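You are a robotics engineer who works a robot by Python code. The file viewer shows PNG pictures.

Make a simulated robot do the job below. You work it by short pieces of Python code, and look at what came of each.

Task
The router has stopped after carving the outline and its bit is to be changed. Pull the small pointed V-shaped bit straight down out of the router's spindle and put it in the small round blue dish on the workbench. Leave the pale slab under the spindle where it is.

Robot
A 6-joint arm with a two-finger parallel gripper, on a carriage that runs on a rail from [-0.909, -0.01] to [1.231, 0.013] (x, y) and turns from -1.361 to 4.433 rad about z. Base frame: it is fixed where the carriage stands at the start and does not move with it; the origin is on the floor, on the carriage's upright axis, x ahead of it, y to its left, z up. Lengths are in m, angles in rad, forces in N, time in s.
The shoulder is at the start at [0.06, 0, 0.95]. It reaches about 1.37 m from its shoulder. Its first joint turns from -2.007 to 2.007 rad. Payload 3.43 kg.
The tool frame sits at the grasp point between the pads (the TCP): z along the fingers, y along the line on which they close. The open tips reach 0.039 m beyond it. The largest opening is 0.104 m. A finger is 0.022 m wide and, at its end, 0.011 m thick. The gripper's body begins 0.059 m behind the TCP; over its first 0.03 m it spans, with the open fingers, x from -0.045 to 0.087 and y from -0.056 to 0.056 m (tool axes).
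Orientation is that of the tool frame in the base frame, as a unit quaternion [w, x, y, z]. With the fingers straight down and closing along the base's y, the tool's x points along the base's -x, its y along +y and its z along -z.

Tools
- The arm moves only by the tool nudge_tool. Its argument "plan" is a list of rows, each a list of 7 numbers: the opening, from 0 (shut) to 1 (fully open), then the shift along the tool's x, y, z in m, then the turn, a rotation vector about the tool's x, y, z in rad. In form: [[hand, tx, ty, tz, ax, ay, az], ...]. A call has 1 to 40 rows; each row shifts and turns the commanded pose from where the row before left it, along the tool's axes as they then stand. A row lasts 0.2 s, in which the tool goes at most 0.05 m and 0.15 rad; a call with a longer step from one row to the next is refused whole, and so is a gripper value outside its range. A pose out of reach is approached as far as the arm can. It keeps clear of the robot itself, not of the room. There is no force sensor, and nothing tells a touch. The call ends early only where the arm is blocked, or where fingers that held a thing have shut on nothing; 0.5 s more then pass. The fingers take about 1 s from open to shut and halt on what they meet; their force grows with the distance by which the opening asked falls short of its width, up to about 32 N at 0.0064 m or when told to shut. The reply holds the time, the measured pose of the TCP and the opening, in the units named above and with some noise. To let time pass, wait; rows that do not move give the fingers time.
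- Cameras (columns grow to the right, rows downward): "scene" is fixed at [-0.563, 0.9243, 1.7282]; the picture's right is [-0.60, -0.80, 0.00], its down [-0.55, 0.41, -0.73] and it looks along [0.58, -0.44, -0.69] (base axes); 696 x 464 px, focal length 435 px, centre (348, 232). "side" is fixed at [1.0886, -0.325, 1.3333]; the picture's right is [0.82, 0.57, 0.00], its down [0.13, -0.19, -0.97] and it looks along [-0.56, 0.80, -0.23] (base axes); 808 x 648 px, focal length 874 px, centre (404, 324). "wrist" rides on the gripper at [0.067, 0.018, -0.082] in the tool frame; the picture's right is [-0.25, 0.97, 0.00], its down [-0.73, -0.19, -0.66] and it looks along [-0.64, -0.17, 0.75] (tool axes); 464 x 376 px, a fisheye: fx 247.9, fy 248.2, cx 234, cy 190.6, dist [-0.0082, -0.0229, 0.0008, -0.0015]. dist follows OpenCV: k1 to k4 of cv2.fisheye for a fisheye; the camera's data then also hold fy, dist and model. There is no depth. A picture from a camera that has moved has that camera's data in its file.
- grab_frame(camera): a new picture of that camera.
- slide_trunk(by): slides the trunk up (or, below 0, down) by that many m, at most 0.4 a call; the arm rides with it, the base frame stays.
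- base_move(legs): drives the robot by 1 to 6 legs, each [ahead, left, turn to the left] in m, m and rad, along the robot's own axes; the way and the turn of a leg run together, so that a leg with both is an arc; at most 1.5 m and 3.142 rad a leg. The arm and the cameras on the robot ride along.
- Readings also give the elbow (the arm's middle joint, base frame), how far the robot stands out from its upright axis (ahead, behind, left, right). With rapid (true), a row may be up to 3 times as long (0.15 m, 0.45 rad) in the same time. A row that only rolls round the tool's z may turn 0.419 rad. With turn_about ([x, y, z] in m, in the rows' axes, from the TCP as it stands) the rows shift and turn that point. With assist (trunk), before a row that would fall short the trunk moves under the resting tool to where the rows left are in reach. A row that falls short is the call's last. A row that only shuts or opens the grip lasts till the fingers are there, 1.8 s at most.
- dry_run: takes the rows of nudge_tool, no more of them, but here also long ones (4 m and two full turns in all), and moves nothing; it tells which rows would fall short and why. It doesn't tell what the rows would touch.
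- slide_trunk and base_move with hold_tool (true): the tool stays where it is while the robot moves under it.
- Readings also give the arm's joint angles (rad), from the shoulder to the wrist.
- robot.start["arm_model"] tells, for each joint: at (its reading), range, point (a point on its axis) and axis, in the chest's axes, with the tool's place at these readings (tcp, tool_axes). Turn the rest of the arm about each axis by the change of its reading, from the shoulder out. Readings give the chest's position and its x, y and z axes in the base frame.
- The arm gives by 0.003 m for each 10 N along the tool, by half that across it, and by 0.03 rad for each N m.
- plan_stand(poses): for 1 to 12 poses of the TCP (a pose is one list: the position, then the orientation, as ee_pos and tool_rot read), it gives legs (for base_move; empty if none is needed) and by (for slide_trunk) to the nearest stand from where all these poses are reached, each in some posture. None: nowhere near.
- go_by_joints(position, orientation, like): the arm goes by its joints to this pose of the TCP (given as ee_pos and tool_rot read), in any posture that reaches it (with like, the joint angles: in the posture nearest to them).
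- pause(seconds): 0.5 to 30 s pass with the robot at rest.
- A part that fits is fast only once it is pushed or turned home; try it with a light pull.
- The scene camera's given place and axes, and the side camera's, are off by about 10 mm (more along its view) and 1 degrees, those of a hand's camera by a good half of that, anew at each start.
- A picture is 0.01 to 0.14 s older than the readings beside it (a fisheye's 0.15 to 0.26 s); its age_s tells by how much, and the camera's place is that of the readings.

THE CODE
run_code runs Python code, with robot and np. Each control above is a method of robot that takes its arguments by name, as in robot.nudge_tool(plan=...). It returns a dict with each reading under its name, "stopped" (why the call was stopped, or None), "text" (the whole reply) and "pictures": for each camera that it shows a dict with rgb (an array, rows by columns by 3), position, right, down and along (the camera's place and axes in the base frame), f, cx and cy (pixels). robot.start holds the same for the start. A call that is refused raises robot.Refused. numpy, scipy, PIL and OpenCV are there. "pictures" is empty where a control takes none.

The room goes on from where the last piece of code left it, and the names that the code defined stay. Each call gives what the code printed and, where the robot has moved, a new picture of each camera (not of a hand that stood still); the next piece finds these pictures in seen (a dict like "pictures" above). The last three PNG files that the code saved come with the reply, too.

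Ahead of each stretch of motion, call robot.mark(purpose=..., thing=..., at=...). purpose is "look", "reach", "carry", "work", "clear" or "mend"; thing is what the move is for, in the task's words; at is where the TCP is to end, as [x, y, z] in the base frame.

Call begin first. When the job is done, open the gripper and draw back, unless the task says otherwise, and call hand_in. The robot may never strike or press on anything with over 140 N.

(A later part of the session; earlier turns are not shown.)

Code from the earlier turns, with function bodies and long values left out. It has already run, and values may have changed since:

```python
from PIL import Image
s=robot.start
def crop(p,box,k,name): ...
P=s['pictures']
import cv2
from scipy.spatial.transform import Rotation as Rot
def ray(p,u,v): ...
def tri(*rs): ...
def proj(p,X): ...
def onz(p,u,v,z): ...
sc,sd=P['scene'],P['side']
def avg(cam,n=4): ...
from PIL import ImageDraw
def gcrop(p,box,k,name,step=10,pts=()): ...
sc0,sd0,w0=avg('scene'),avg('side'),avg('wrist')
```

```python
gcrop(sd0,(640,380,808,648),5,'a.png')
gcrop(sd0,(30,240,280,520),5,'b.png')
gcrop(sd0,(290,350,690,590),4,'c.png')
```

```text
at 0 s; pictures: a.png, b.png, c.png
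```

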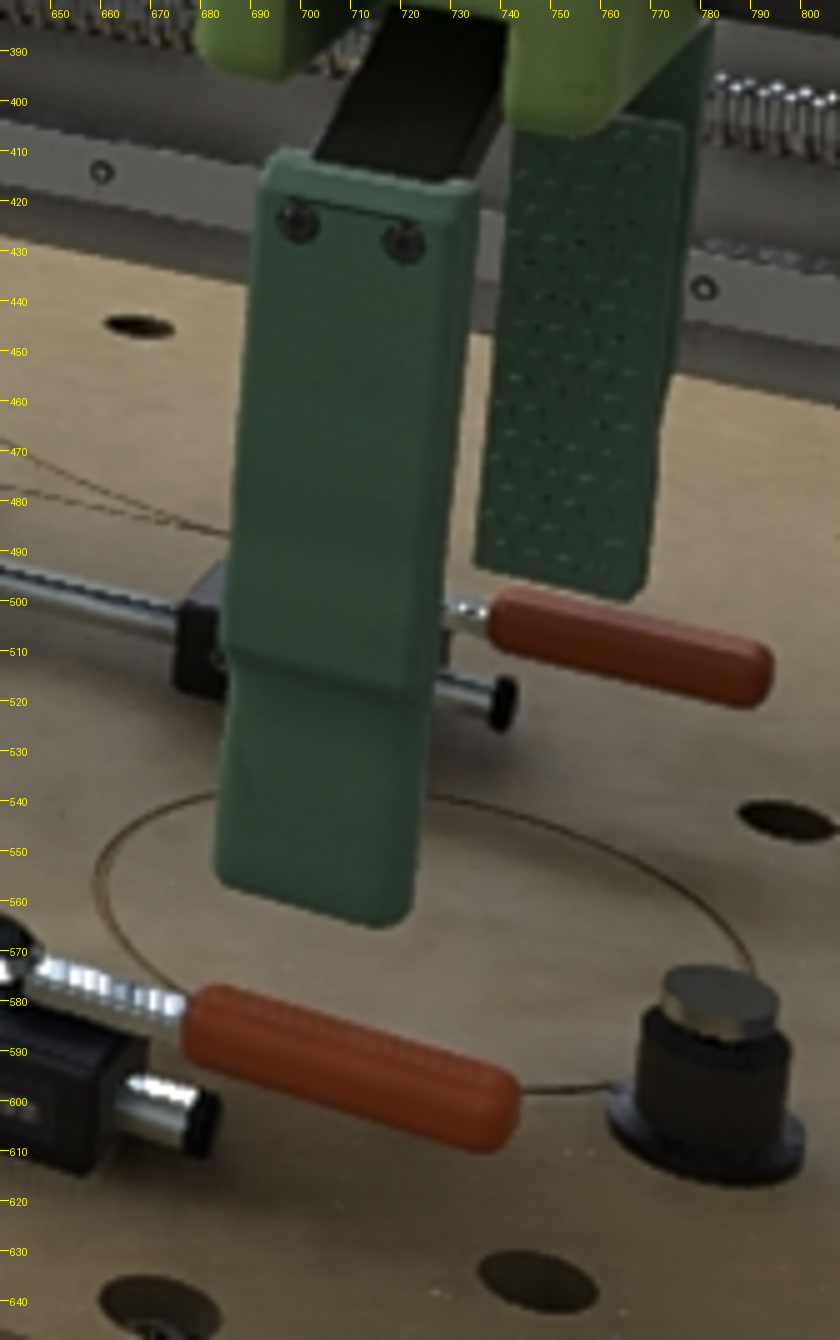

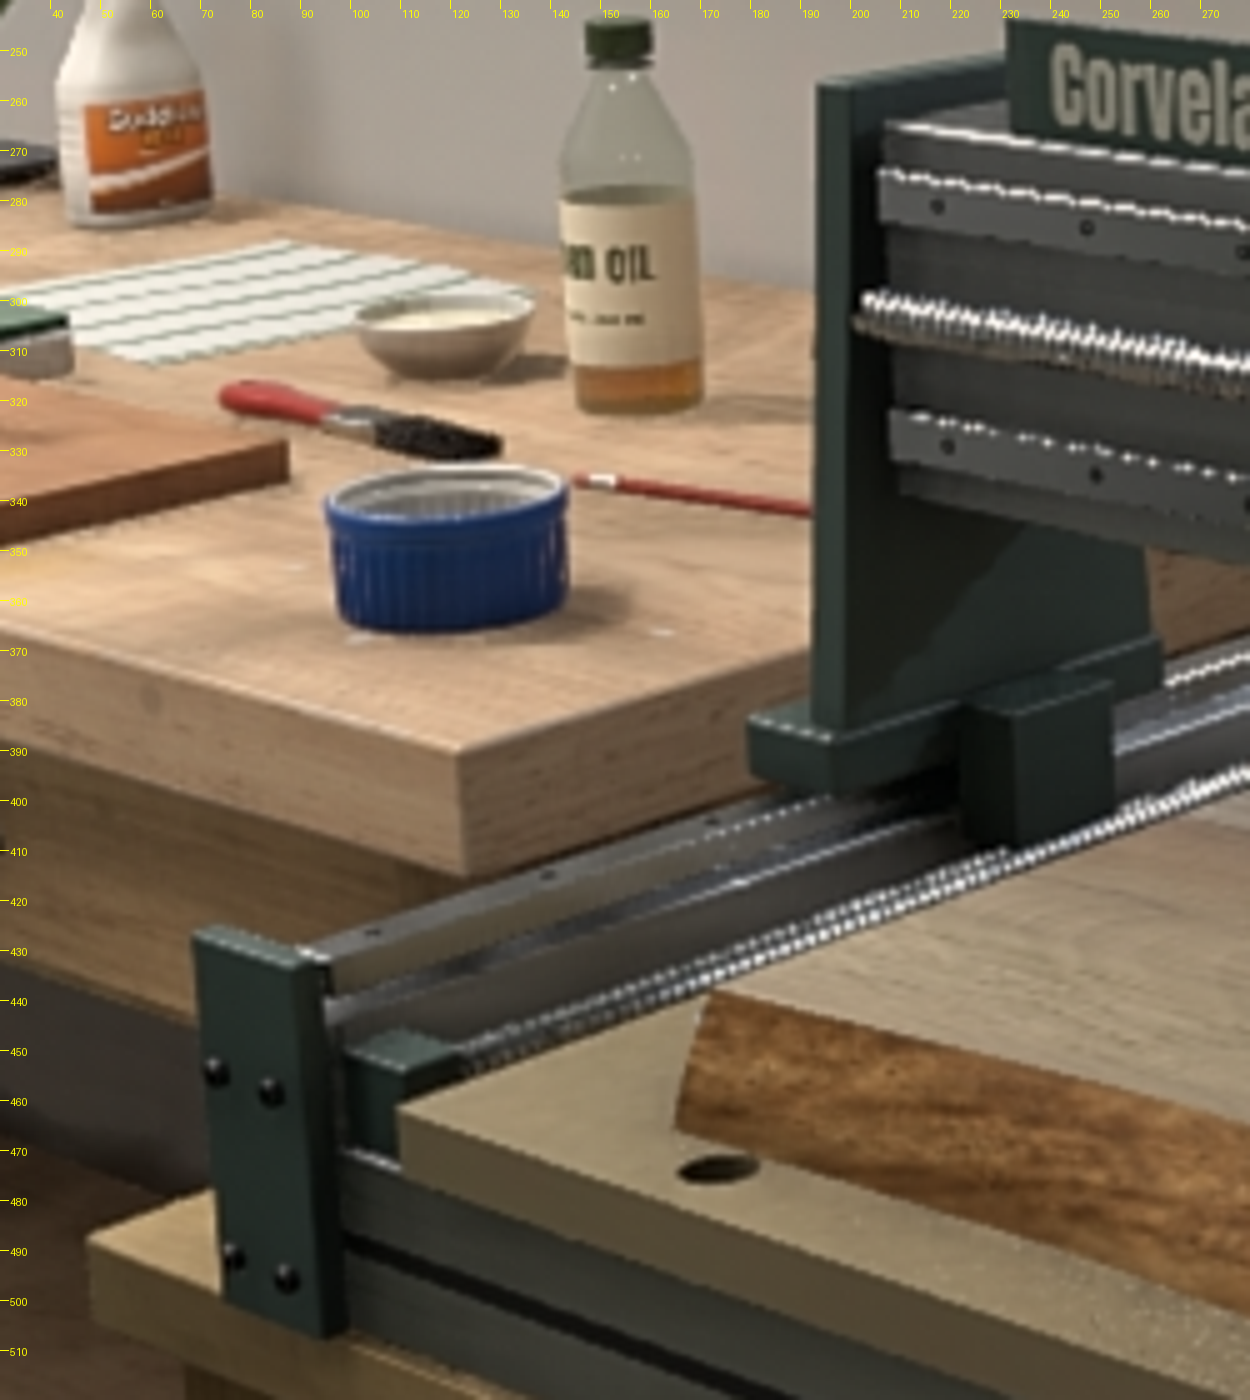

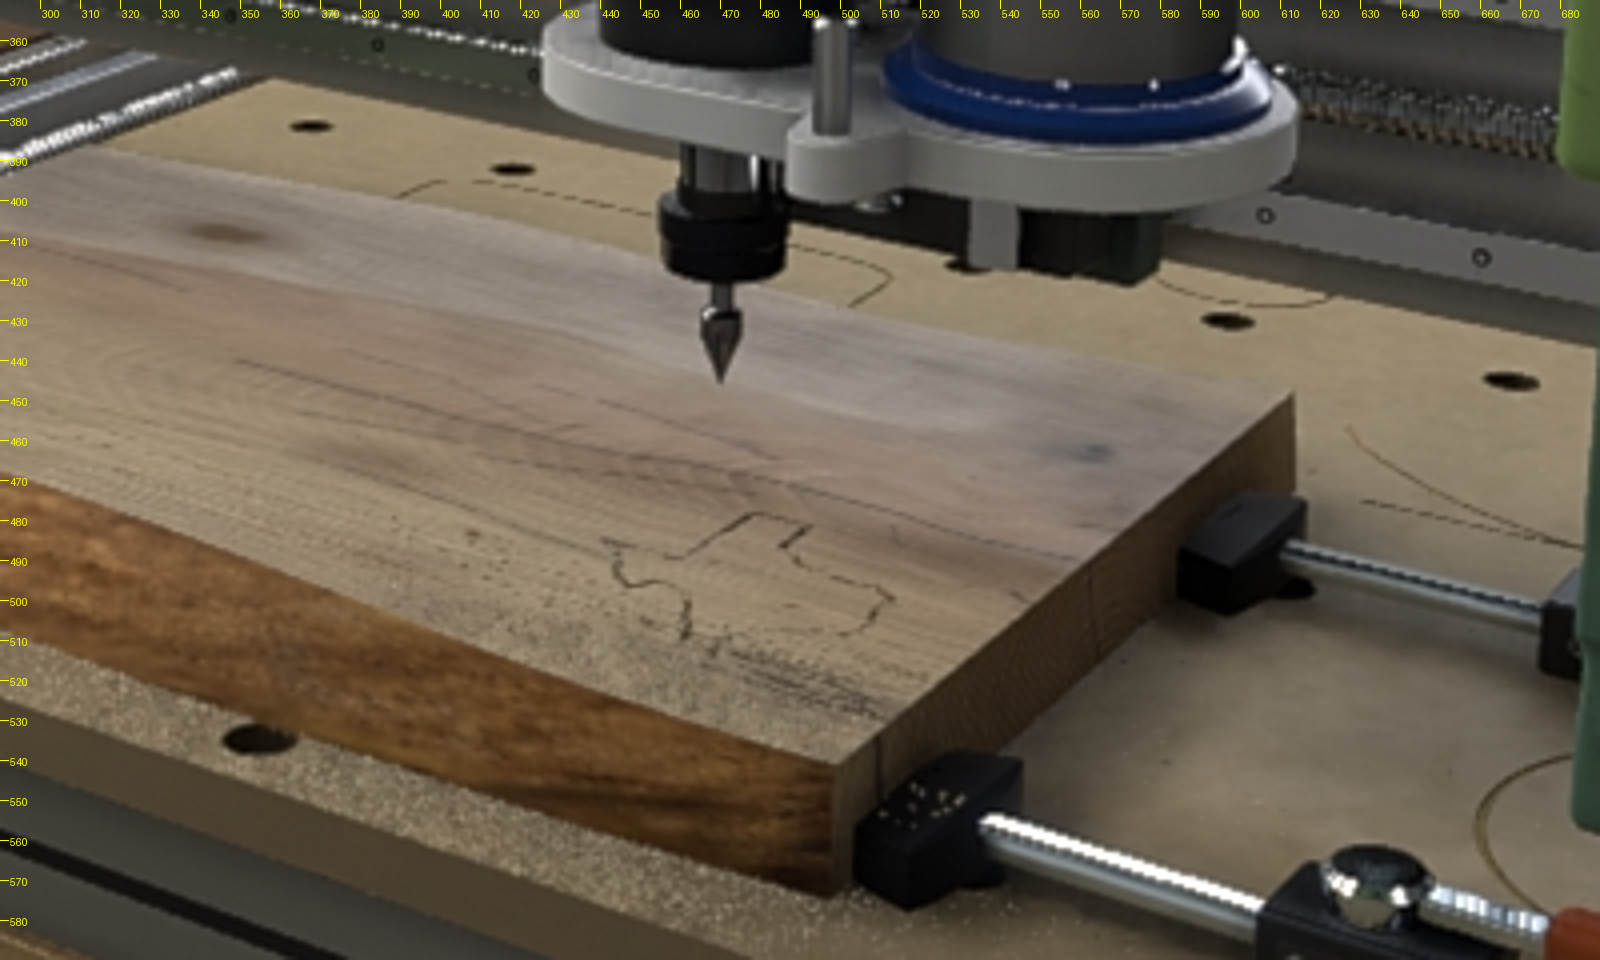

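```python
from scipy.optimize import least_squares
def Rq(q): return Rot.from_quat([q[1],q[2],q[3],q[0]]).as_matrix()
def qR(R):
    q=Rot.from_matrix(R).as_quat(); return [float(q[3]),float(q[0]),float(q[1]),float(q[2])]
T0=(np.array([0.9593,0.2313,1.1171]),Rq([0,0,1,0]))
# wrist mount in tool frame
Wc=np.array([w0['right'],w0['down'],w0['along']]).T
Wm_R=T0[1].T@Wc; Wm_p=T0[1].T@(w0['position']-T0[0]); print(Wm_p,Wm_R.T)
poses={'w0':T0}
obs={ # name:{view:(u,v)}
'tip':{'sd':(470.1,446.5),'sc':(249.5,116.5)},
'nut':{'sd':(471,408),'sc':(247.6,105)},
'dish':{'sd':(119.3,338.5),'sc':(363.7,409.3)},
'bench':{'sd':(121.4,390.5),'sc':(360.5,335.7)},
'spot':{'sd':(162.2,366.2),'sc':(325.5,391.3)},
'table':{'sd':(47.2,487.7),'sc':(397.2,265.3)},
'B_corner':{'sd':(109.2,460.7),'sc':(363.2,212.3)},
'B_h1':{'sd':(368,381.3),'sc':(194.3,281)},
'B_h2':{'sd':(418,392.3),'sc':(177.8,256.5)},
'B_h5':{'sd':(597,430),'sc':(137.4,196.2)},
'B_h6':{'sd':(667.8,445.2),'sc':(126.4,179.7)},
'B_s1':{'sd':(173.7,473.5),'sc':(337,197.8)},
'B_s2':{'sd':(355,534.5),'sc':(285.3,154.3)},
'B_s3':{'sd':(672,641.5),'sc':(237,114),'w0':(326.5,3)},
'B_hx':{'sd':(747.6,636.2),'w0':(364.3,37.8)},
'probe':{'sd':(784,578.5),'w0':(415,52)},
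'S_bk':{'sd':(613.3,448),'sc':(170,158.7)},
'S_fl':{'sd':(172,438),'sc':(334.5,197.7)},
'S_bl':{'sd':(311,387),'sc':(248,240.3)},
'gantry':{'sd':(193.4,256.8),'sc':(306,184.5)},
}
known=[ # pose, tool point, view, uv, sigma
('w0',(0.011,0.052,0.039),'sd',(734.7,493.8),1.5),('w0',(-0.011,0.052,0.039),'sd',(766.5,500.8),1.5),
('w0',(0.011,0.052,0.039),'w0',(326.3,104.5),1.5),('w0',(0.011,-0.052,0.039),'w0',(152,145.7),1.5),('w0',(-0.011,-0.052,0.039),'w0',(165.5,172),1.5),
('w0',(0,-0.0575,0.039),'sc',(264.5,50.3),1.5)]
def adj(p,x):
    q={k:v for k,v in p.items() if k!='rgb'}
    M=np.array([p['right'],p['down'],p['along']]).T; M2=M@Rot.from_rotvec(x[3:6]).as_matrix()
    q['position']=p['position']+M@x[:3]; q['right'],q['down'],q['along']=M2.T; return q
def wcam(T):
    q={k:v for k,v in w0.items() if k!='rgb'}; q['position']=T[0]+T[1]@Wm_p; q['right'],q['down'],q['along']=(T[1]@Wm_R).T; return q
def cams(x):
    c={'sc':adj(sc0,x[:6]),'sd':adj(sd0,x[6:12])}
    for k,T in poses.items(): c[k]=adj(wcam(T),x[12:18])
    return c
def bundle(show=True):
    names=list(obs); c=cams(np.zeros(18))
    X0=np.array([tri(*[ray(c[v],*uv) for v,uv in obs[n].items()])[0] for n in names])
    def res(x):
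        c=cams(x); X=dict(zip(names,x[18:].reshape(-1,3))); r=[]
        sg=np.array([.008,.008,.014,.012,.012,.012]); r+=list(x[:6]/sg)+list(x[6:12]/sg)+list(x[12:18]/(sg*.55))
        for n in names:
            for v,uv in obs[n].items(): r+=list((proj(c[v],X[n])-uv)/0.7)
        for k,tp,v,uv,s in known: r+=list((proj(c[v],poses[k][0]+poses[k][1]@np.array(tp))-uv)/s)
        for pre in('B_','S_'):
            z=np.array([X[n][2] for n in names if n.startswith(pre)]); r+=list((z-z.mean())/0.0007)
        r+=[(X['bench'][2]-X['spot'][2])/0.001]+list((X['tip']-X['nut'])[:2]/0.0005)
        return np.array(r)
    o=least_squares(res,np.r_[np.zeros(18),X0.ravel()],loss='soft_l1')
    X=dict(zip(names,o.x[18:].reshape(-1,3))); c=cams(o.x)
    sdv=np.sqrt(np.diag(np.linalg.inv(o.jac.T@o.jac)))[18:].reshape(-1,3)
    if show:
        print('cost',o.cost); print(o.x[:18].reshape(3,6).round(4))
        for n,s_ in zip(names,sdv): print(n,X[n].round(4),s_.round(4),[(v,(proj(c[v],X[n])-uv).round(1).tolist()) for v,uv in obs[n].items()])
        for k,tp,v,uv,s in known: print(k,tp,v,(proj(c[v],poses[k][0]+poses[k][1]@np.array(tp))-uv).round(1))
    return o.x[:18],c,X
xc,C,X=bundle()
```

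```text
[ 0.0664  0.0176 -0.0829] [[-2.535e-01  9.673e-01 -1.000e-04]
 [-7.294e-01 -1.913e-01 -6.568e-01]
 [-6.353e-01 -1.664e-01  7.541e-01]]
cost 5.832374956063067
[[ 0.0019  0.0055  0.0093 -0.0078 -0.0026  0.0083]
 [ 0.0019 -0.0003  0.002   0.0082 -0.0021 -0.0052]
 [-0.0037  0.0013 -0.0036 -0.0007  0.0002  0.0035]]
tip [0.6574 0.4077 1.0091] [0.0028 0.0033 0.0019] [('sd', [0.0, -0.1]), ('sc', [0.2, 0.2])]
nut [0.6574 0.4077 1.0504] [0.0028 0.0033 0.0017] [('sd', [0.0, 0.0]), ('sc', [-0.0, -0.1])]
dish [-0.2943  0.6907  0.926 ] [0.0098 0.0071 0.0034] [('sd', [-0.1, 0.0]), ('sc', [-0.1, 0.0])]
bench [-0.1442  0.5781  0.8789] [0.0087 0.0063 0.0033] [('sd', [0.1, -0.4]), ('sc', [0.2, -0.2])]
spot [-0.2036  0.7155  0.8794] [0.0091 0.007  0.0034] [('sd', [-0.0, 0.5]), ('sc', [-0.1, 0.1])]
table [-2.000e-04  3.362e-01  8.204e-01] [0.0077 0.0051 0.0031] [('sd', [-0.1, -0.0]), ('sc', [-0.2, 0.0])]
B_corner [0.1582 0.3308 0.9004] [0.0066 0.0046 0.0024] [('sd', [0.0, 0.2]), ('sc', [0.0, 0.2])]
B_h1 [0.2118 0.8139 0.9003] [0.0063 0.0063 0.0024] [('sd', [-0.1, 0.2]), ('sc', [-0.1, 0.0])]
B_h2 [0.3152 0.8147 0.9002] [0.0056 0.006  0.0024] [('sd', [0.0, -0.1]), ('sc', [0.1, -0.0])]
B_h5 [0.6268 0.8179 0.9002] [0.0037 0.0055 0.0024] [('sd', [0.0, -0.1]), ('sc', [0.1, -0.0])]
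B_h6 [0.7305 0.8186 0.9001] [0.0032 0.0054 0.0024] [('sd', [0.0, -0.2]), ('sc', [0.1, -0.1])]
B_s1 [0.2584 0.3522 0.9002] [0.0058 0.0042 0.0023] [('sd', [-0.2, 0.0]), ('sc', [-0.6, -0.1])]
B_s2 [0.5478 0.3545 0.9003] [0.0035 0.0033 0.0023] [('sd', [-0.1, 0.1]), ('sc', [-0.4, -0.0])]
B_s3 [0.8921 0.3578 0.9002] [0.0011 0.0022 0.0023] [('sd', [0.4, -0.1]), ('sc', [-0.0, 0.1]), ('w0', [-0.3, -0.5])]
B_hx [0.9425 0.4032 0.9002] [0.0011 0.0026 0.0023] [('sd', [-0.3, 0.1]), ('w0', [0.2, 0.4])]
probe [0.9553 0.4677 0.9302] [0.0013 0.0041 0.0028] [('sd', [-0.2, 0.1]), ('w0', [0.2, 0.3])]
S_bk [0.7057 0.6795 0.9332] [0.0028 0.0046 0.0022] [('sd', [-0.1, 0.2]), ('sc', [-0.2, -0.0])]
S_fl [0.228  0.3781 0.9331] [0.006  0.0044 0.0022] [('sd', [0.2, -0.0]), ('sc', [0.5, 0.0])]
S_bl [0.2244 0.6539 0.933 ] [0.006  0.0054 0.0023] [('sd', [0.2, -0.2]), ('sc', [0.4, 0.0])]
gantry [0.097  0.543  1.1376] [0.007  0.0055 0.0023] [('sd', [0.0, -0.0]), ('sc', [0.1, 0.0])]
w0 (0.011, 0.052, 0.039) sd [-0.3 -0.5]
w0 (-0.011, 0.052, 0.039) sd [0.5 0.2]
w0 (0.011, 0.052, 0.039) w0 [-0.6 -0.2]
w0 (0.011, -0.052, 0.039) w0 [-0.2 -0.8]
w0 (-0.011, -0.052, 0.039) w0 [0.6 0.8]
w0 (0, -0.0575, 0.039) sc [-0.1 -0.9]
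at 0 s; pictures: none, as the robot has not moved
```

```python
bx,by=X['tip'][:2]
pts=[proj(C['sd'],(bx,by,z)) +np.array([20,0]) for z in np.arange(1.0,1.111,0.01)]
gcrop(sd0,(440,370,510,455),14,'a.png',5,pts)
def ony(p,u,v,y):
    o,d=ray(p,u,v); return (o+d*(y-o[1])/d[1]).round(4)
for n,v in(('tip',446.5),('cyl low',433.5),('cyl top',429),('nut bot',417),('shoe',374),('clampblock low',308),('top',133)): print(n,ony(C['sd'],470.5,v,by))
print('px size',np.dot(X['tip']-C['sd']['position'],C['sd']['along'])/874)
for uv in((498.5,541),(450,528),(400,510),(350,491),(300,472)): print('slab front',onz(C['sd'],*uv,0.933))
print('pin',onz(C['sd'],498,383,1.088),'port',onz(C['sd'],560,377,1.088), 'shoe front',onz(C['sd'],470,376,1.088))
print('dish dia',48*np.dot(X['dish']-C['sc']['position'],C['sc']['along'])/435.4)
# gripper's hind parts
for n,uv in (('black box low',(790,384)),('box top',(790,328)),('cam far',(616,298)),('cam low',(630,321)),('wrist disc left',(690,130)),('wrist disc c',(768,130))):
    print(n,ony(C['sd'],*uv,0.231)-T0[0])
Rg=np.array([[0,0,1],[1,0,0],[0,1,0]],float).T  # x up, y +x, z +y
print(np.linalg.det(Rg),qR(Rg))
print(robot.plan_stand(poses=[[bx,0.28,1.03]+qR(Rg),[bx,0.38,1.025]+qR(Rg),[bx,0.38,0.99]+qR(Rg)])['text'])
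```

```text
tip [0.6579 0.4077 1.0092]
cyl low [0.6575 0.4077 1.0232]
cyl top [0.6574 0.4077 1.028 ]
nut bot [0.6571 0.4077 1.0408]
shoe [0.6559 0.4077 1.0862]
clampblock low [0.6542 0.4077 1.1539]
top [0.6499 0.4077 1.3231]
px size 0.001025788815926915
slab front [0.7114 0.3752 0.933 ]
slab front [0.6577 0.3711 0.933 ]
slab front [0.5922 0.3758 0.933 ]
slab front [0.5187 0.3829 0.933 ]
slab front [0.4374 0.3909 0.933 ]
pin [0.6966 0.3913 1.088 ] port [0.7362 0.4455 1.088 ] shoe front [0.6624 0.3959 1.088 ]
dish dia 0.08846289956252575
black box low [ 0.0273 -0.0003  0.0615]
box top [ 0.0239 -0.0003  0.0961]
cam far [-0.0865 -0.0003  0.1013]
cam low [-0.0758 -0.0003  0.0869]
wrist disc left [-0.0454 -0.0003  0.212 ]
wrist disc c [ 0.0004 -0.0003  0.2124]
1.0 [-0.5, 0.5, 0.5, 0.5]
legs: []
by: 0.0
at 0 s; pictures: scene, wrist, side, a.png
```

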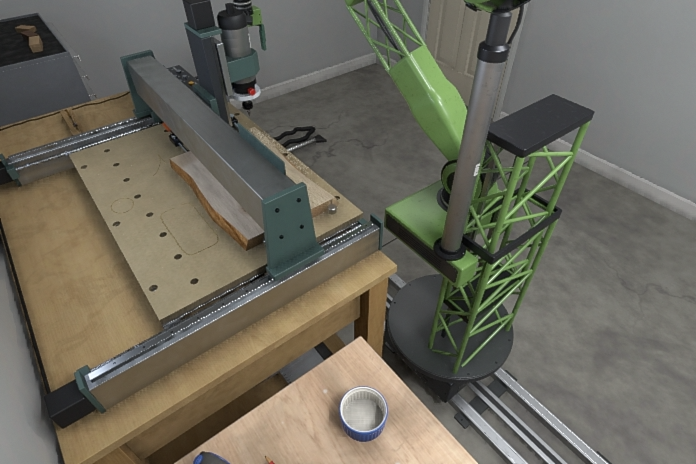

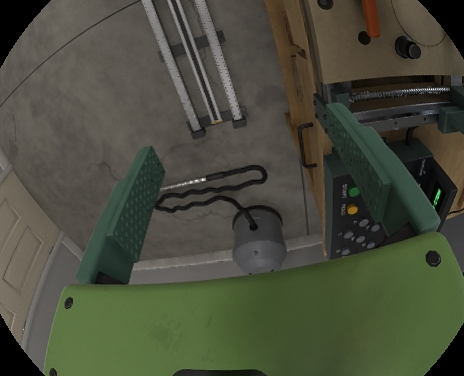

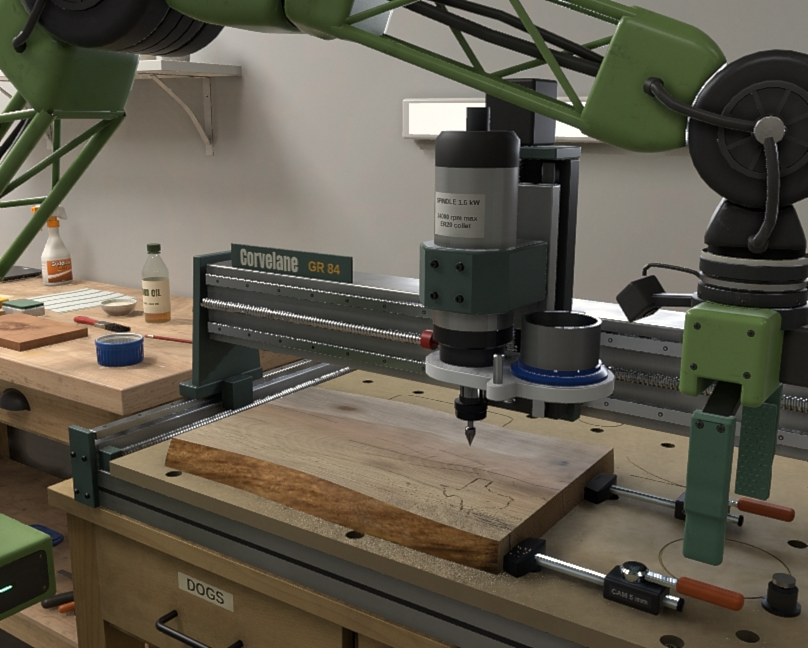

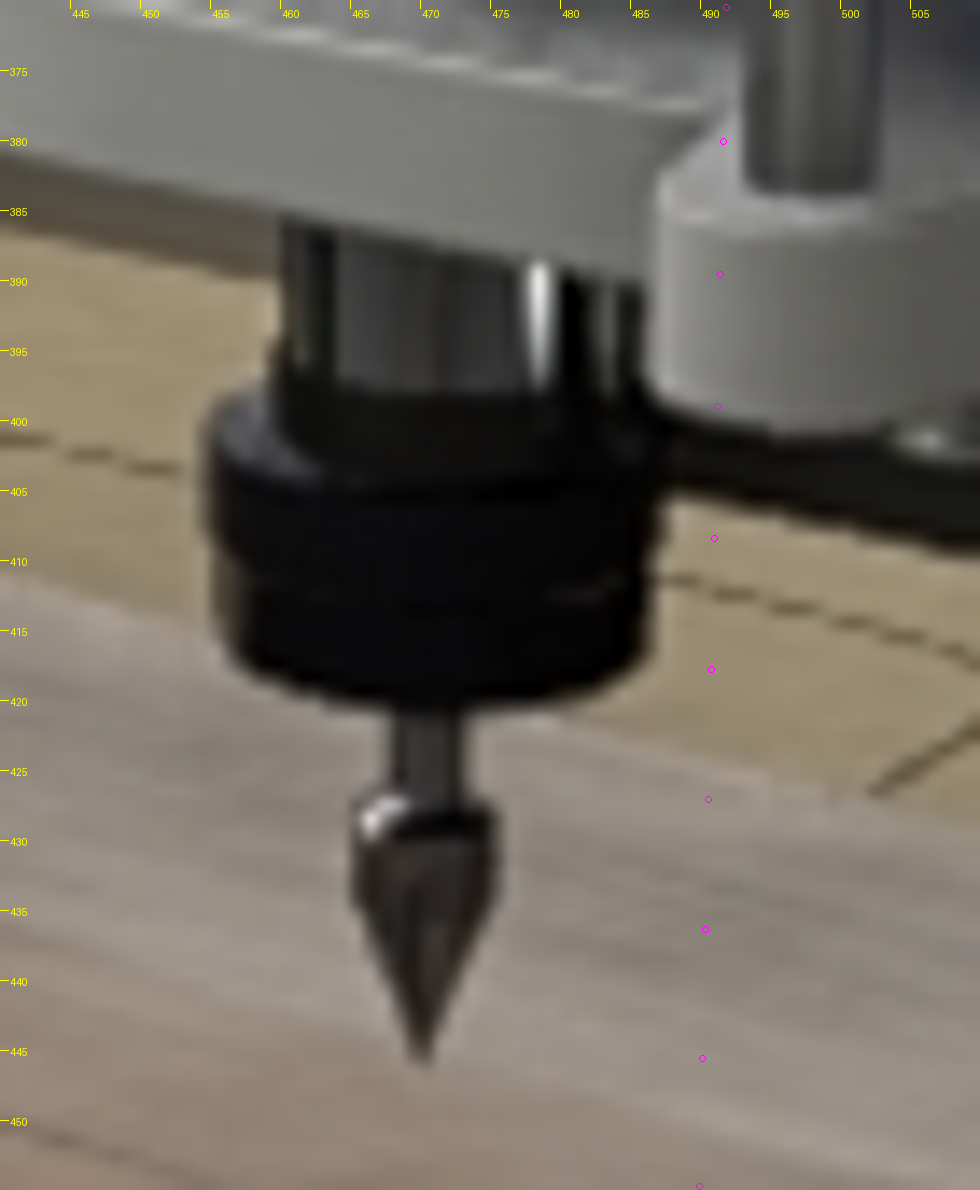

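```python
from scipy.spatial.transform import Slerp
AM=robot.start['arm_model']
def fk(q,chest=np.array([0,0,0.9492])):
    R=np.eye(3);t=np.zeros(3);pts=[]
    for i in range(7):
        p=np.array(AM['point'][i]);a=np.array(AM['axis'][i]); pts.append(R@p+t+chest)
        if not a.any(): continue
        Ri=Rot.from_rotvec(a/np.linalg.norm(a)*(q[i]-AM['at'][i])).as_matrix()
        t=t+R@(p-Ri@p); R=R@Ri
    return R@np.array(AM['tcp'])+t+chest,R@np.array(AM['tool_axes']).T,pts
def ik(p,R,q0,chest=np.array([0,0,0.9492])):
    def f(q):
        a,b,_=fk(q,chest); return np.r_[a-p,0.3*Rot.from_matrix(b.T@R).as_rotvec(),q[2],1e-4*(q-q0)]
    return least_squares(f,q0).x
def rows_of(start,path):
    p,R=start; rows=[]
    for p2,R2,h in path:
        rows.append([float(h)]+(R.T@(p2-p)).tolist()+Rot.from_matrix(R.T@R2).as_rotvec().tolist()); p,R=p2,R2
    a=np.array(rows); print('rows',len(rows),'max step',np.linalg.norm(a[:,1:4],axis=1).max().round(4),np.linalg.norm(a[:,4:],axis=1).max().round(3))
    return rows
def bez(cp,s):
    cp=[np.array(c,float) for c in cp]
    while len(cp)>1: cp=[a*(1-s)+b*s for a,b in zip(cp,cp[1:])]
    return cp[0]
def sm(s): s=min(max(s,0),1); return s*s*(3-2*s)
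def slerp(Ra,Rb,s): return Ra@Rot.from_rotvec(Rot.from_matrix(Ra.T@Rb).as_rotvec()*s).as_matrix()
cmd=T0
pre=np.array([bx,0.305,1.026]); N=24
path=[]
for i in range(1,N+1):
    s=i/N
    path.append((bez([cmd[0],(0.82,0.21,1.10),(bx,0.20,1.026),pre],sm(s)),slerp(cmd[1],Rg,sm(s/0.92)),1-0.62*sm(s/0.7)))
rows=rows_of(cmd,path)
q=np.array(AM['at'])
for p,R,h in path[1::2]:
    q=ik(p,R,q); pts=fk(q)[2]; print(p.round(3),q.round(2),'elbow',pts[3].round(2),'wrist',pts[5].round(2))
print(robot.dry_run(plan=rows)['text'])
```

```text
rows 24 max step 0.025 0.142
[0.951 0.23  1.116] [-0.24  0.7  -0.    1.24  0.04  1.23  0.26] elbow [0.52 0.12 1.45] wrist [0.96 0.22 1.33]
[0.928 0.227 1.112] [-0.22  0.68  0.    1.28  0.14  1.25  0.28] elbow [0.52 0.1  1.46] wrist [0.95 0.2  1.32]
[0.893 0.223 1.105] [-0.19  0.65 -0.    1.37  0.29  1.28  0.31] elbow [0.51 0.09 1.47] wrist [0.93 0.17 1.31]
[0.849 0.219 1.095] [-0.16  0.63  0.    1.49  0.47  1.29  0.33] elbow [0.5  0.07 1.48] wrist [0.91 0.13 1.28]
[0.802 0.218 1.081] [-0.11  0.6  -0.    1.64  0.69  1.3   0.33] elbow [0.49 0.05 1.49] wrist [0.87 0.09 1.24]
[0.756 0.221 1.065] [-0.08  0.59 -0.    1.81  0.91  1.32  0.31] elbow [0.48 0.03 1.5 ] wrist [0.83 0.06 1.19]
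[0.717 0.23  1.05 ] [-0.06  0.59  0.    1.96  1.13  1.35  0.27] elbow [0.48 0.03 1.5 ] wrist [0.78 0.04 1.14]
[0.687 0.245 1.039] [-0.06  0.61 -0.    2.1   1.34  1.41  0.24] elbow [0.49 0.03 1.49] wrist [0.73 0.04 1.09]
[0.669 0.264 1.031] [-0.08  0.63  0.    2.19  1.52  1.47  0.21] elbow [0.5  0.04 1.48] wrist [0.69 0.05 1.06]
[0.66  0.284 1.027] [-0.11  0.65 -0.    2.25  1.65  1.52  0.21] elbow [0.51 0.05 1.47] wrist [0.67 0.07 1.03]
[0.658 0.299 1.026] [-0.14  0.66  0.    2.27  1.71  1.54  0.21] elbow [0.52 0.06 1.47] wrist [0.66 0.08 1.03]
[0.657 0.305 1.026] [-0.15  0.66 -0.    2.26  1.72  1.54  0.21] elbow [0.52 0.07 1.47] wrist [0.66 0.09 1.03]
every row is in reach
at 0 s; pictures: scene, wrist, side
```

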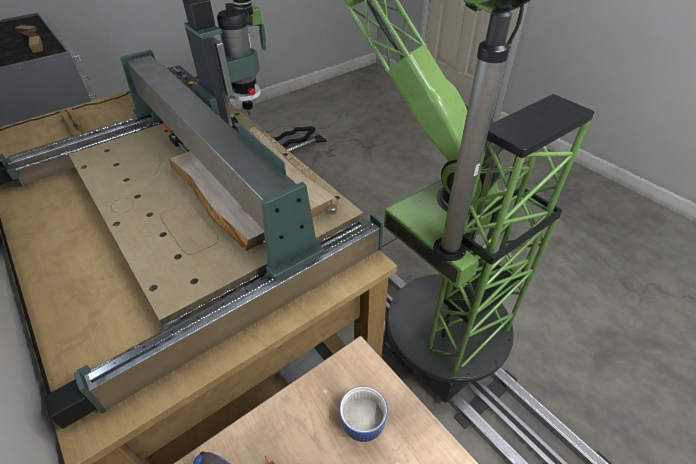

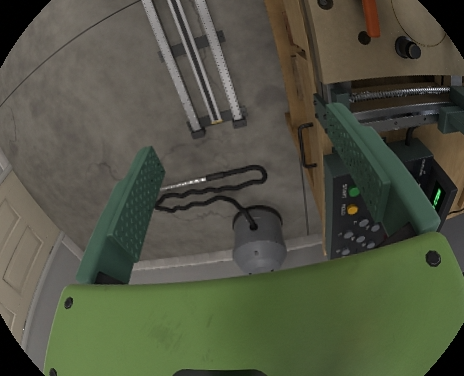

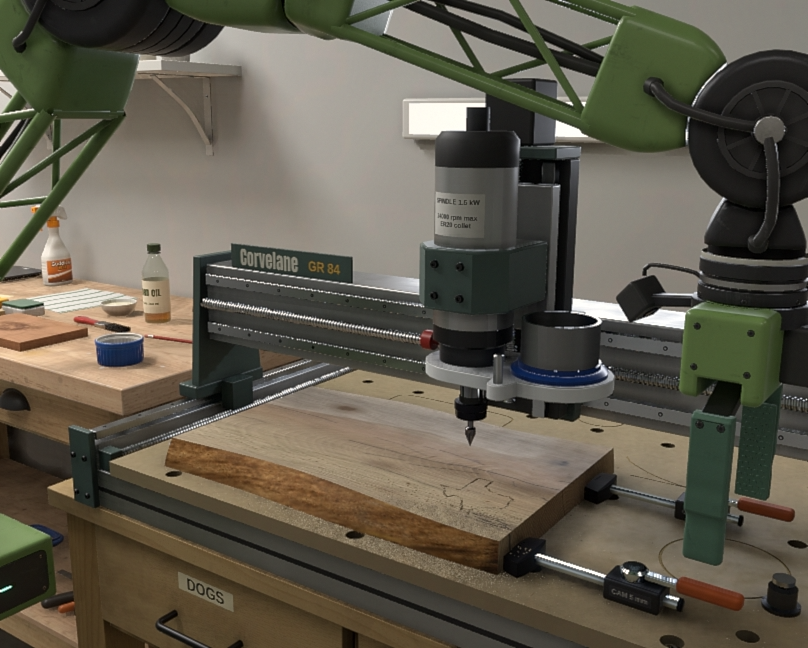

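```python
robot.mark(purpose='reach',thing='V-shaped bit',at=pre.tolist())
r=robot.nudge_tool(plan=rows); print(r['text']); cmd=(pre,Rg)
def avg(cam,n=4):
    rs=[robot.grab_frame(camera=cam) for _ in range(n)]; ps=[a['pictures'][cam] for a in rs]
    p=dict(ps[-1]); p['rgb']=np.mean([np.asarray(q['rgb'],float) for q in ps],0)
    for k in('position','right','down','along'): p[k]=np.mean([q[k] for q in ps],0)
    p['text']=rs[-1]['text']
    return p
w1,sd1,sc1=avg('wrist'),avg('side'),avg('scene')
print(w1['text'],w1['position'])
gcrop(w1,(0,0,464,376),3,'a.png',20)
gcrop(sd1,(280,330,540,540),5,'b.png')
gcrop(sc1,(220,50,350,150),9,'c.png')
```

```text
clock: 5.1
ee_pos: [0.6566, 0.305, 1.0261]
tool_rot: [-0.499, 0.501, 0.501, 0.499]
gripper_width: 0.0394
joint angles: [-0.15, 0.66, 0.0, 2.265, 1.719, 1.534, 0.215]
elbow: [0.5109, 0.0694, 1.4678]
joints allow a turn about the tool's z of: [2.793, -3.142]
trunk travel left (down, up): [-0.565, 0.425]
robot x, y, heading: [0.0036, 0.001, -0.004]
stands out: [1.463, 1.14, 0.354, 0.247]
chest position: [-0.0001, -0.0001, 0.9492]
chest axes: [[1.0, 0.0, 0.0], [0.0, 1.0, 0.0], [0.0, 0.0, 1.0]]
taken [0.6742 0.2224 1.094 ]
at 5 s; pictures: scene, wrist, side, a.png, b.png, c.png
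```

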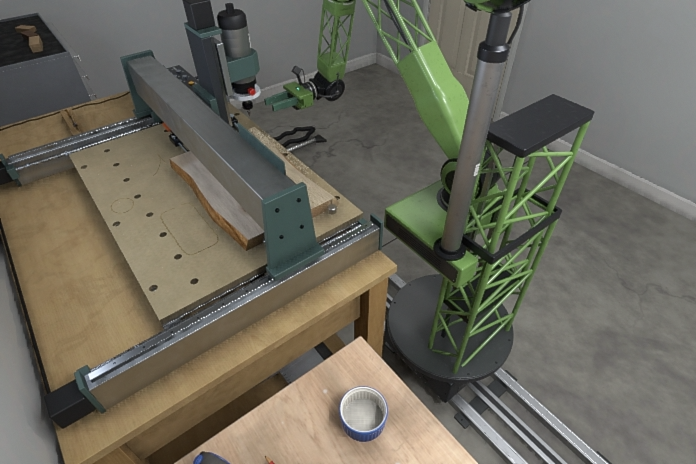

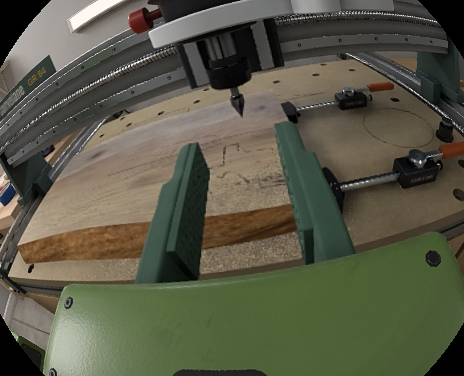

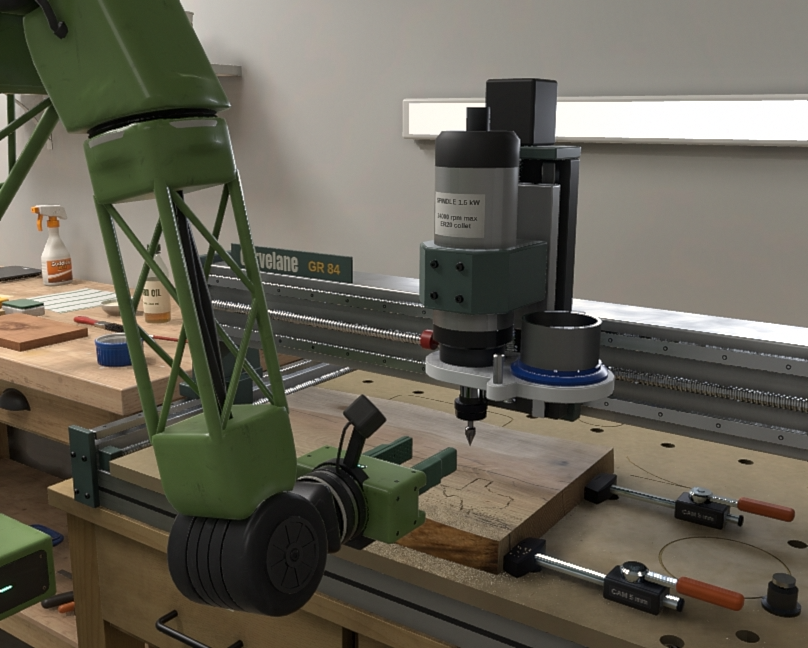

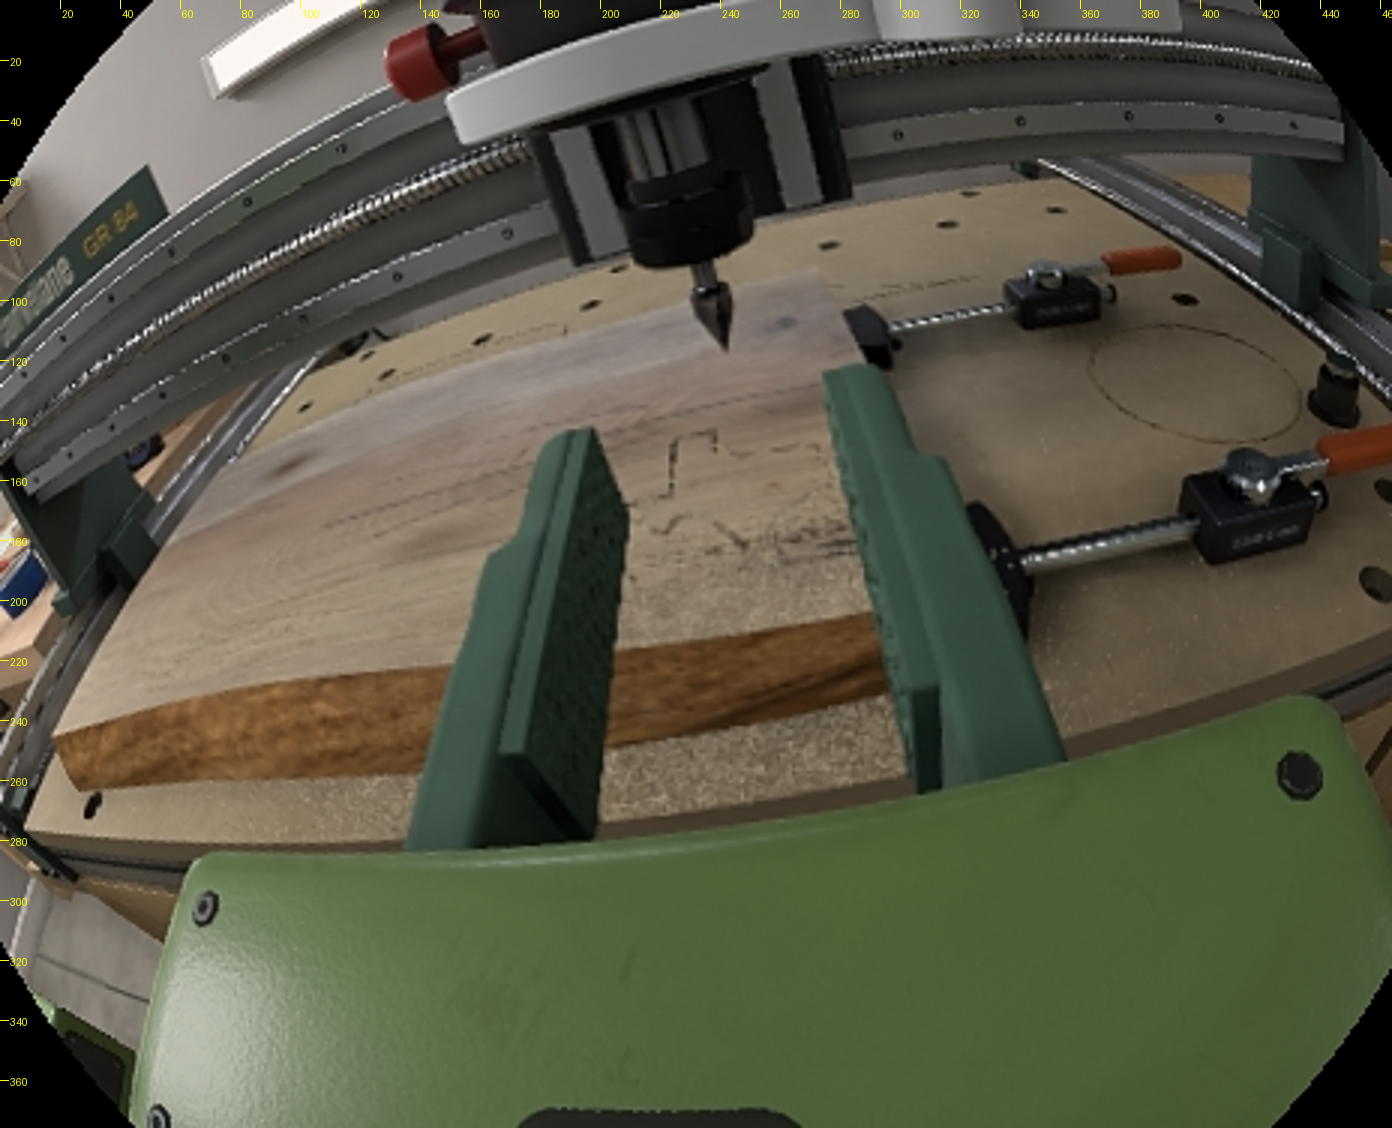

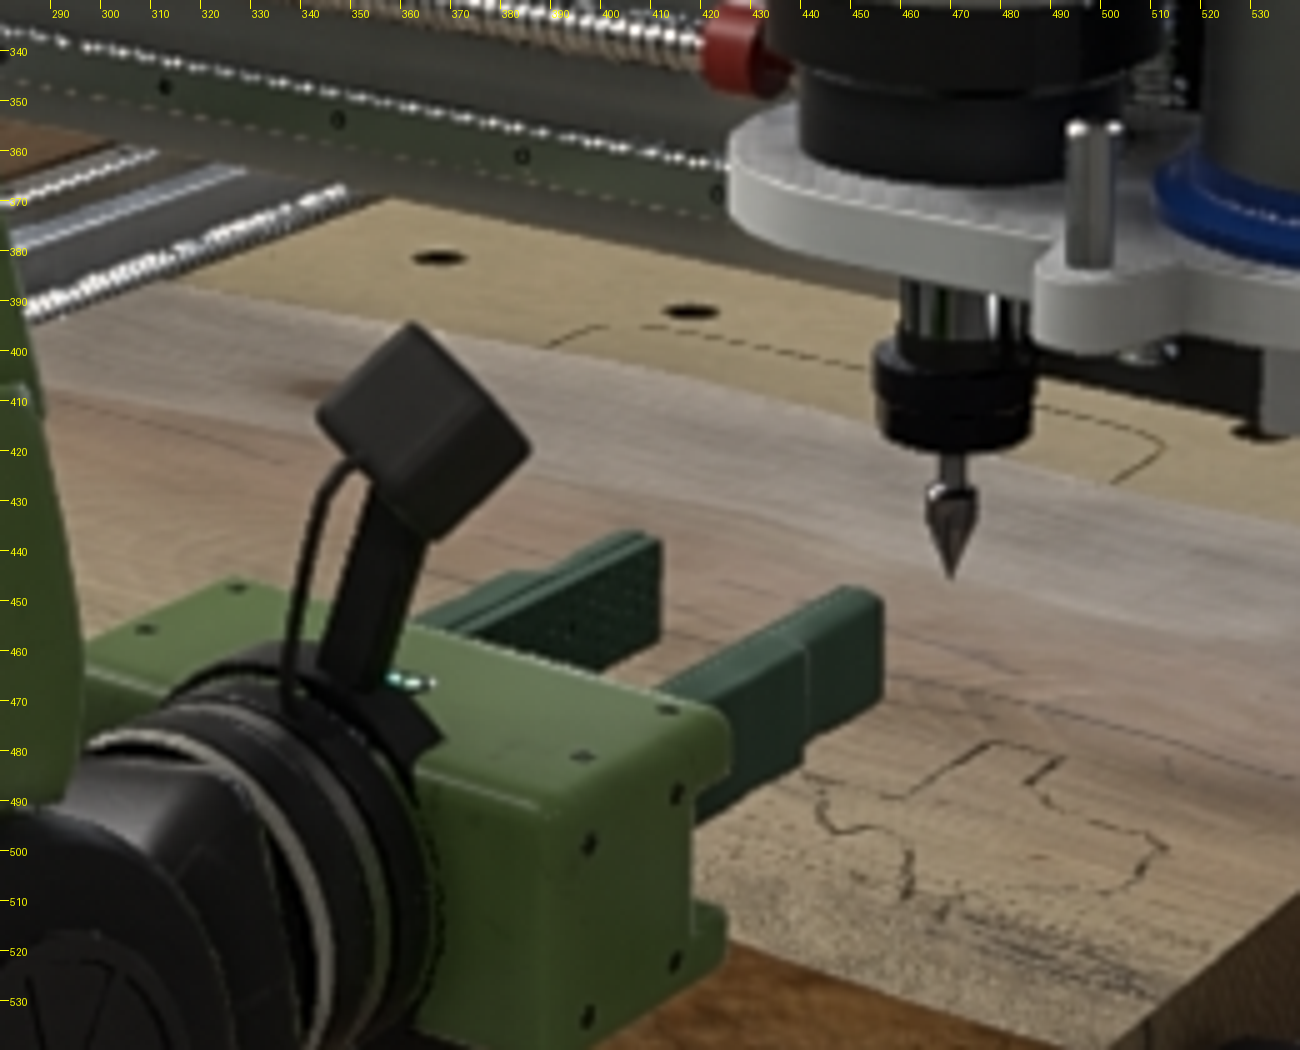

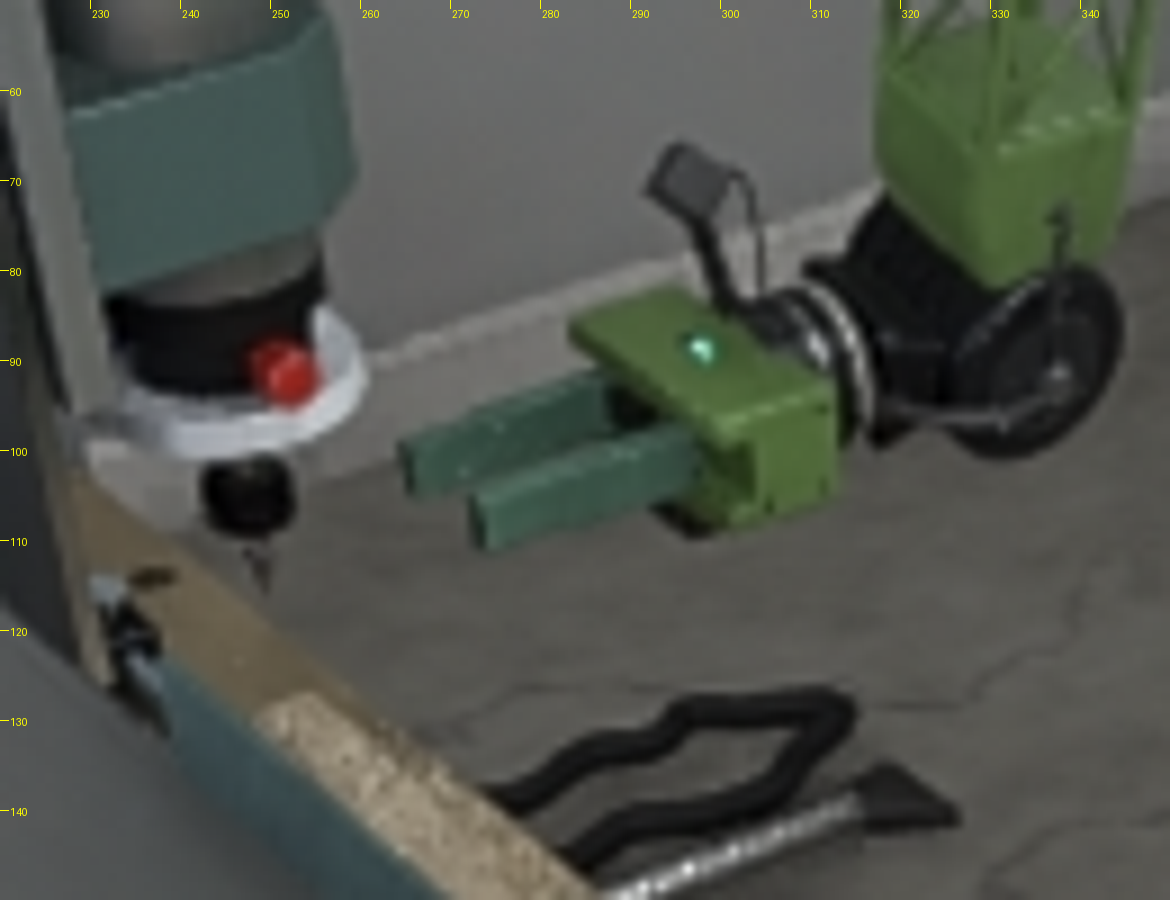

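```python
def pose_from_w(w):
    M=np.array([w['right'],w['down'],w['along']]).T; R=Rot.from_matrix(M@Wm_R.T).as_matrix(); return (w['position']-R@Wm_p,R)
poses['w1']=pose_from_w(w1); print(poses['w1'][0],Rot.from_matrix(Rg.T@poses['w1'][1]).as_rotvec())
for n,uv in {'tip':(242.6,117.7),'B_h1':(102,135.7),'B_h2':(129,124.7),'B_h5':(236.5,91),'B_h6':(276.5,81.7),'B_s1':(31,268.3),'B_s3':(459,194.5),'S_fl':(17.8,245),'probe':(447.5,119.5),'B_corner':(8.5,276.5)}.items():
    if n!='B_h5': obs[n]['w1']=uv
h=0.0197
known+=[('w1',(0.011,-h,0.039),'w1',(197.6,142.5),1.0),('w1',(-0.011,-h,0.039),'w1',(210,170),1.0),('w1',(0.011,h,0.039),'w1',(274,124),1.0),
('w1',(0.011,-h,0.039),'sd',(412.5,437.8),1.0),('w1',(-0.011,-h,0.039),'sd',(412.4,457.8),1.0),
('w1',(0,-h-.0055,0.039),'sc',(273.2,107.8),1.0),('w1',(0,h+.0055,0.039),'sc',(265.2,102),1.0)]
xc,C,X=bundle()
```

```text
[0.65675779 0.30504604 1.02724274] [-0.00171148 -0.00426485 -0.00024221]
cost 45.70047184639411
[[-0.0234  0.0081  0.0089 -0.0086  0.0062  0.0189]
 [-0.0025 -0.0002  0.0118  0.0104  0.0109 -0.0002]
 [-0.0037 -0.0034 -0.0019 -0.0034  0.0053  0.0196]]
tip [0.659  0.4163 1.01  ] [0.0008 0.0018 0.0011] [('sd', [0.0, -0.5]), ('sc', [0.1, 0.2]), ('w1', [0.2, 0.3])]
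nut [0.659  0.4163 1.0508] [0.0009 0.0018 0.0011] [('sd', [-0.1, -0.0]), ('sc', [-0.1, 0.1])]
dish [-0.2856  0.7115  0.9297] [0.0052 0.0062 0.0024] [('sd', [-0.1, 0.0]), ('sc', [-0.1, 0.0])]
bench [-0.1379  0.5975  0.8822] [0.0047 0.0053 0.0023] [('sd', [0.2, -0.5]), ('sc', [0.3, -0.2])]
spot [-0.1949  0.7348  0.8829] [0.0048 0.006  0.0024] [('sd', [-0.0, 0.6]), ('sc', [-0.1, 0.1])]
table [0.0021 0.3546 0.8232] [0.0044 0.004  0.0021] [('sd', [0.0, 0.0]), ('sc', [0.0, -0.0])]
B_corner [0.1605 0.3463 0.9021] [0.0037 0.0034 0.0014] [('sd', [-0.0, 0.7]), ('sc', [0.1, 0.1]), ('w1', [-0.1, -0.5])]
B_h1 [0.2208 0.827  0.9021] [0.0032 0.0049 0.0015] [('sd', [0.0, 0.6]), ('sc', [-0.2, 0.1]), ('w1', [-0.3, 0.1])]
B_h2 [0.3237 0.8263 0.902 ] [0.0028 0.0046 0.0015] [('sd', [0.2, 0.1]), ('sc', [-0.0, 0.1]), ('w1', [-0.2, 0.1])]
B_h5 [0.6341 0.8248 0.9018] [0.0023 0.0038 0.0014] [('sd', [0.1, -0.2]), ('sc', [0.2, 0.0])]
B_h6 [0.7379 0.8233 0.9016] [0.0022 0.0036 0.0014] [('sd', [0.3, -0.2]), ('sc', [0.4, -0.2]), ('w1', [-0.4, -0.1])]
B_s1 [0.2599 0.3667 0.902 ] [0.0031 0.003  0.0014] [('sd', [-0.5, 0.0]), ('sc', [-0.5, -0.0]), ('w1', [0.7, -0.1])]
B_s2 [0.5492 0.3645 0.9018] [0.0019 0.0023 0.0014] [('sd', [-0.1, 0.0]), ('sc', [-0.4, -0.2])]
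B_s3 [0.8923 0.3612 0.9016] [0.0008 0.001  0.0013] [('sd', [0.1, 0.1]), ('sc', [0.4, -0.2]), ('w0', [-0.0, -0.8]), ('w1', [0.4, -0.5])]
B_hx [0.9431 0.4055 0.9018] [0.001  0.0015 0.0014] [('sd', [-0.3, 0.1]), ('w0', [0.2, 0.6])]
probe [0.9566 0.4703 0.9312] [0.0012 0.0017 0.0015] [('sd', [-0.3, -0.1]), ('w0', [0.5, 0.6]), ('w1', [0.0, 0.9])]
S_bk [0.7112 0.6853 0.9348] [0.0018 0.0032 0.0014] [('sd', [-0.0, -0.0]), ('sc', [-0.1, -0.2])]
S_fl [0.2296 0.3936 0.935 ] [0.0033 0.0033 0.0014] [('sd', [0.2, -0.3]), ('sc', [0.4, 0.1]), ('w1', [0.4, 0.4])]
S_bl [0.2307 0.6677 0.9349] [0.0031 0.0043 0.0015] [('sd', [0.1, -0.1]), ('sc', [0.3, 0.1])]
gantry [0.102  0.5593 1.1391] [0.004  0.0045 0.0015] [('sd', [-0.1, 0.0]), ('sc', [-0.2, -0.0])]
w0 (0.011, 0.052, 0.039) sd [-0.7  1.4]
w0 (-0.011, 0.052, 0.039) sd [0.6 2. ]
w0 (0.011, 0.052, 0.039) w0 [-1.4  4.8]
w0 (0.011, -0.052, 0.039) w0 [-3.3  7.2]
w0 (-0.011, -0.052, 0.039) w0 [-1.7  8.4]
w0 (0, -0.0575, 0.039) sc [ 0.7 -1.4]
w1 (0.011, -0.0197, 0.039) w1 [ 1.2 -4.4]
w1 (-0.011, -0.0197, 0.039) w1 [ 1.2 -1.4]
w1 (0.011, 0.0197, 0.039) w1 [-5.8 -3.2]
w1 (0.011, -0.0197, 0.039) sd [ 0.6 -1.9]
w1 (-0.011, -0.0197, 0.039) sd [ 0.5 -0.3]
w1 (0, -0.0252, 0.039) sc [-0.7  0.4]
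w1 (0, 0.0252, 0.039) sc [-0.5  0.4]
at 5 s; pictures: none, as the robot has not moved
```

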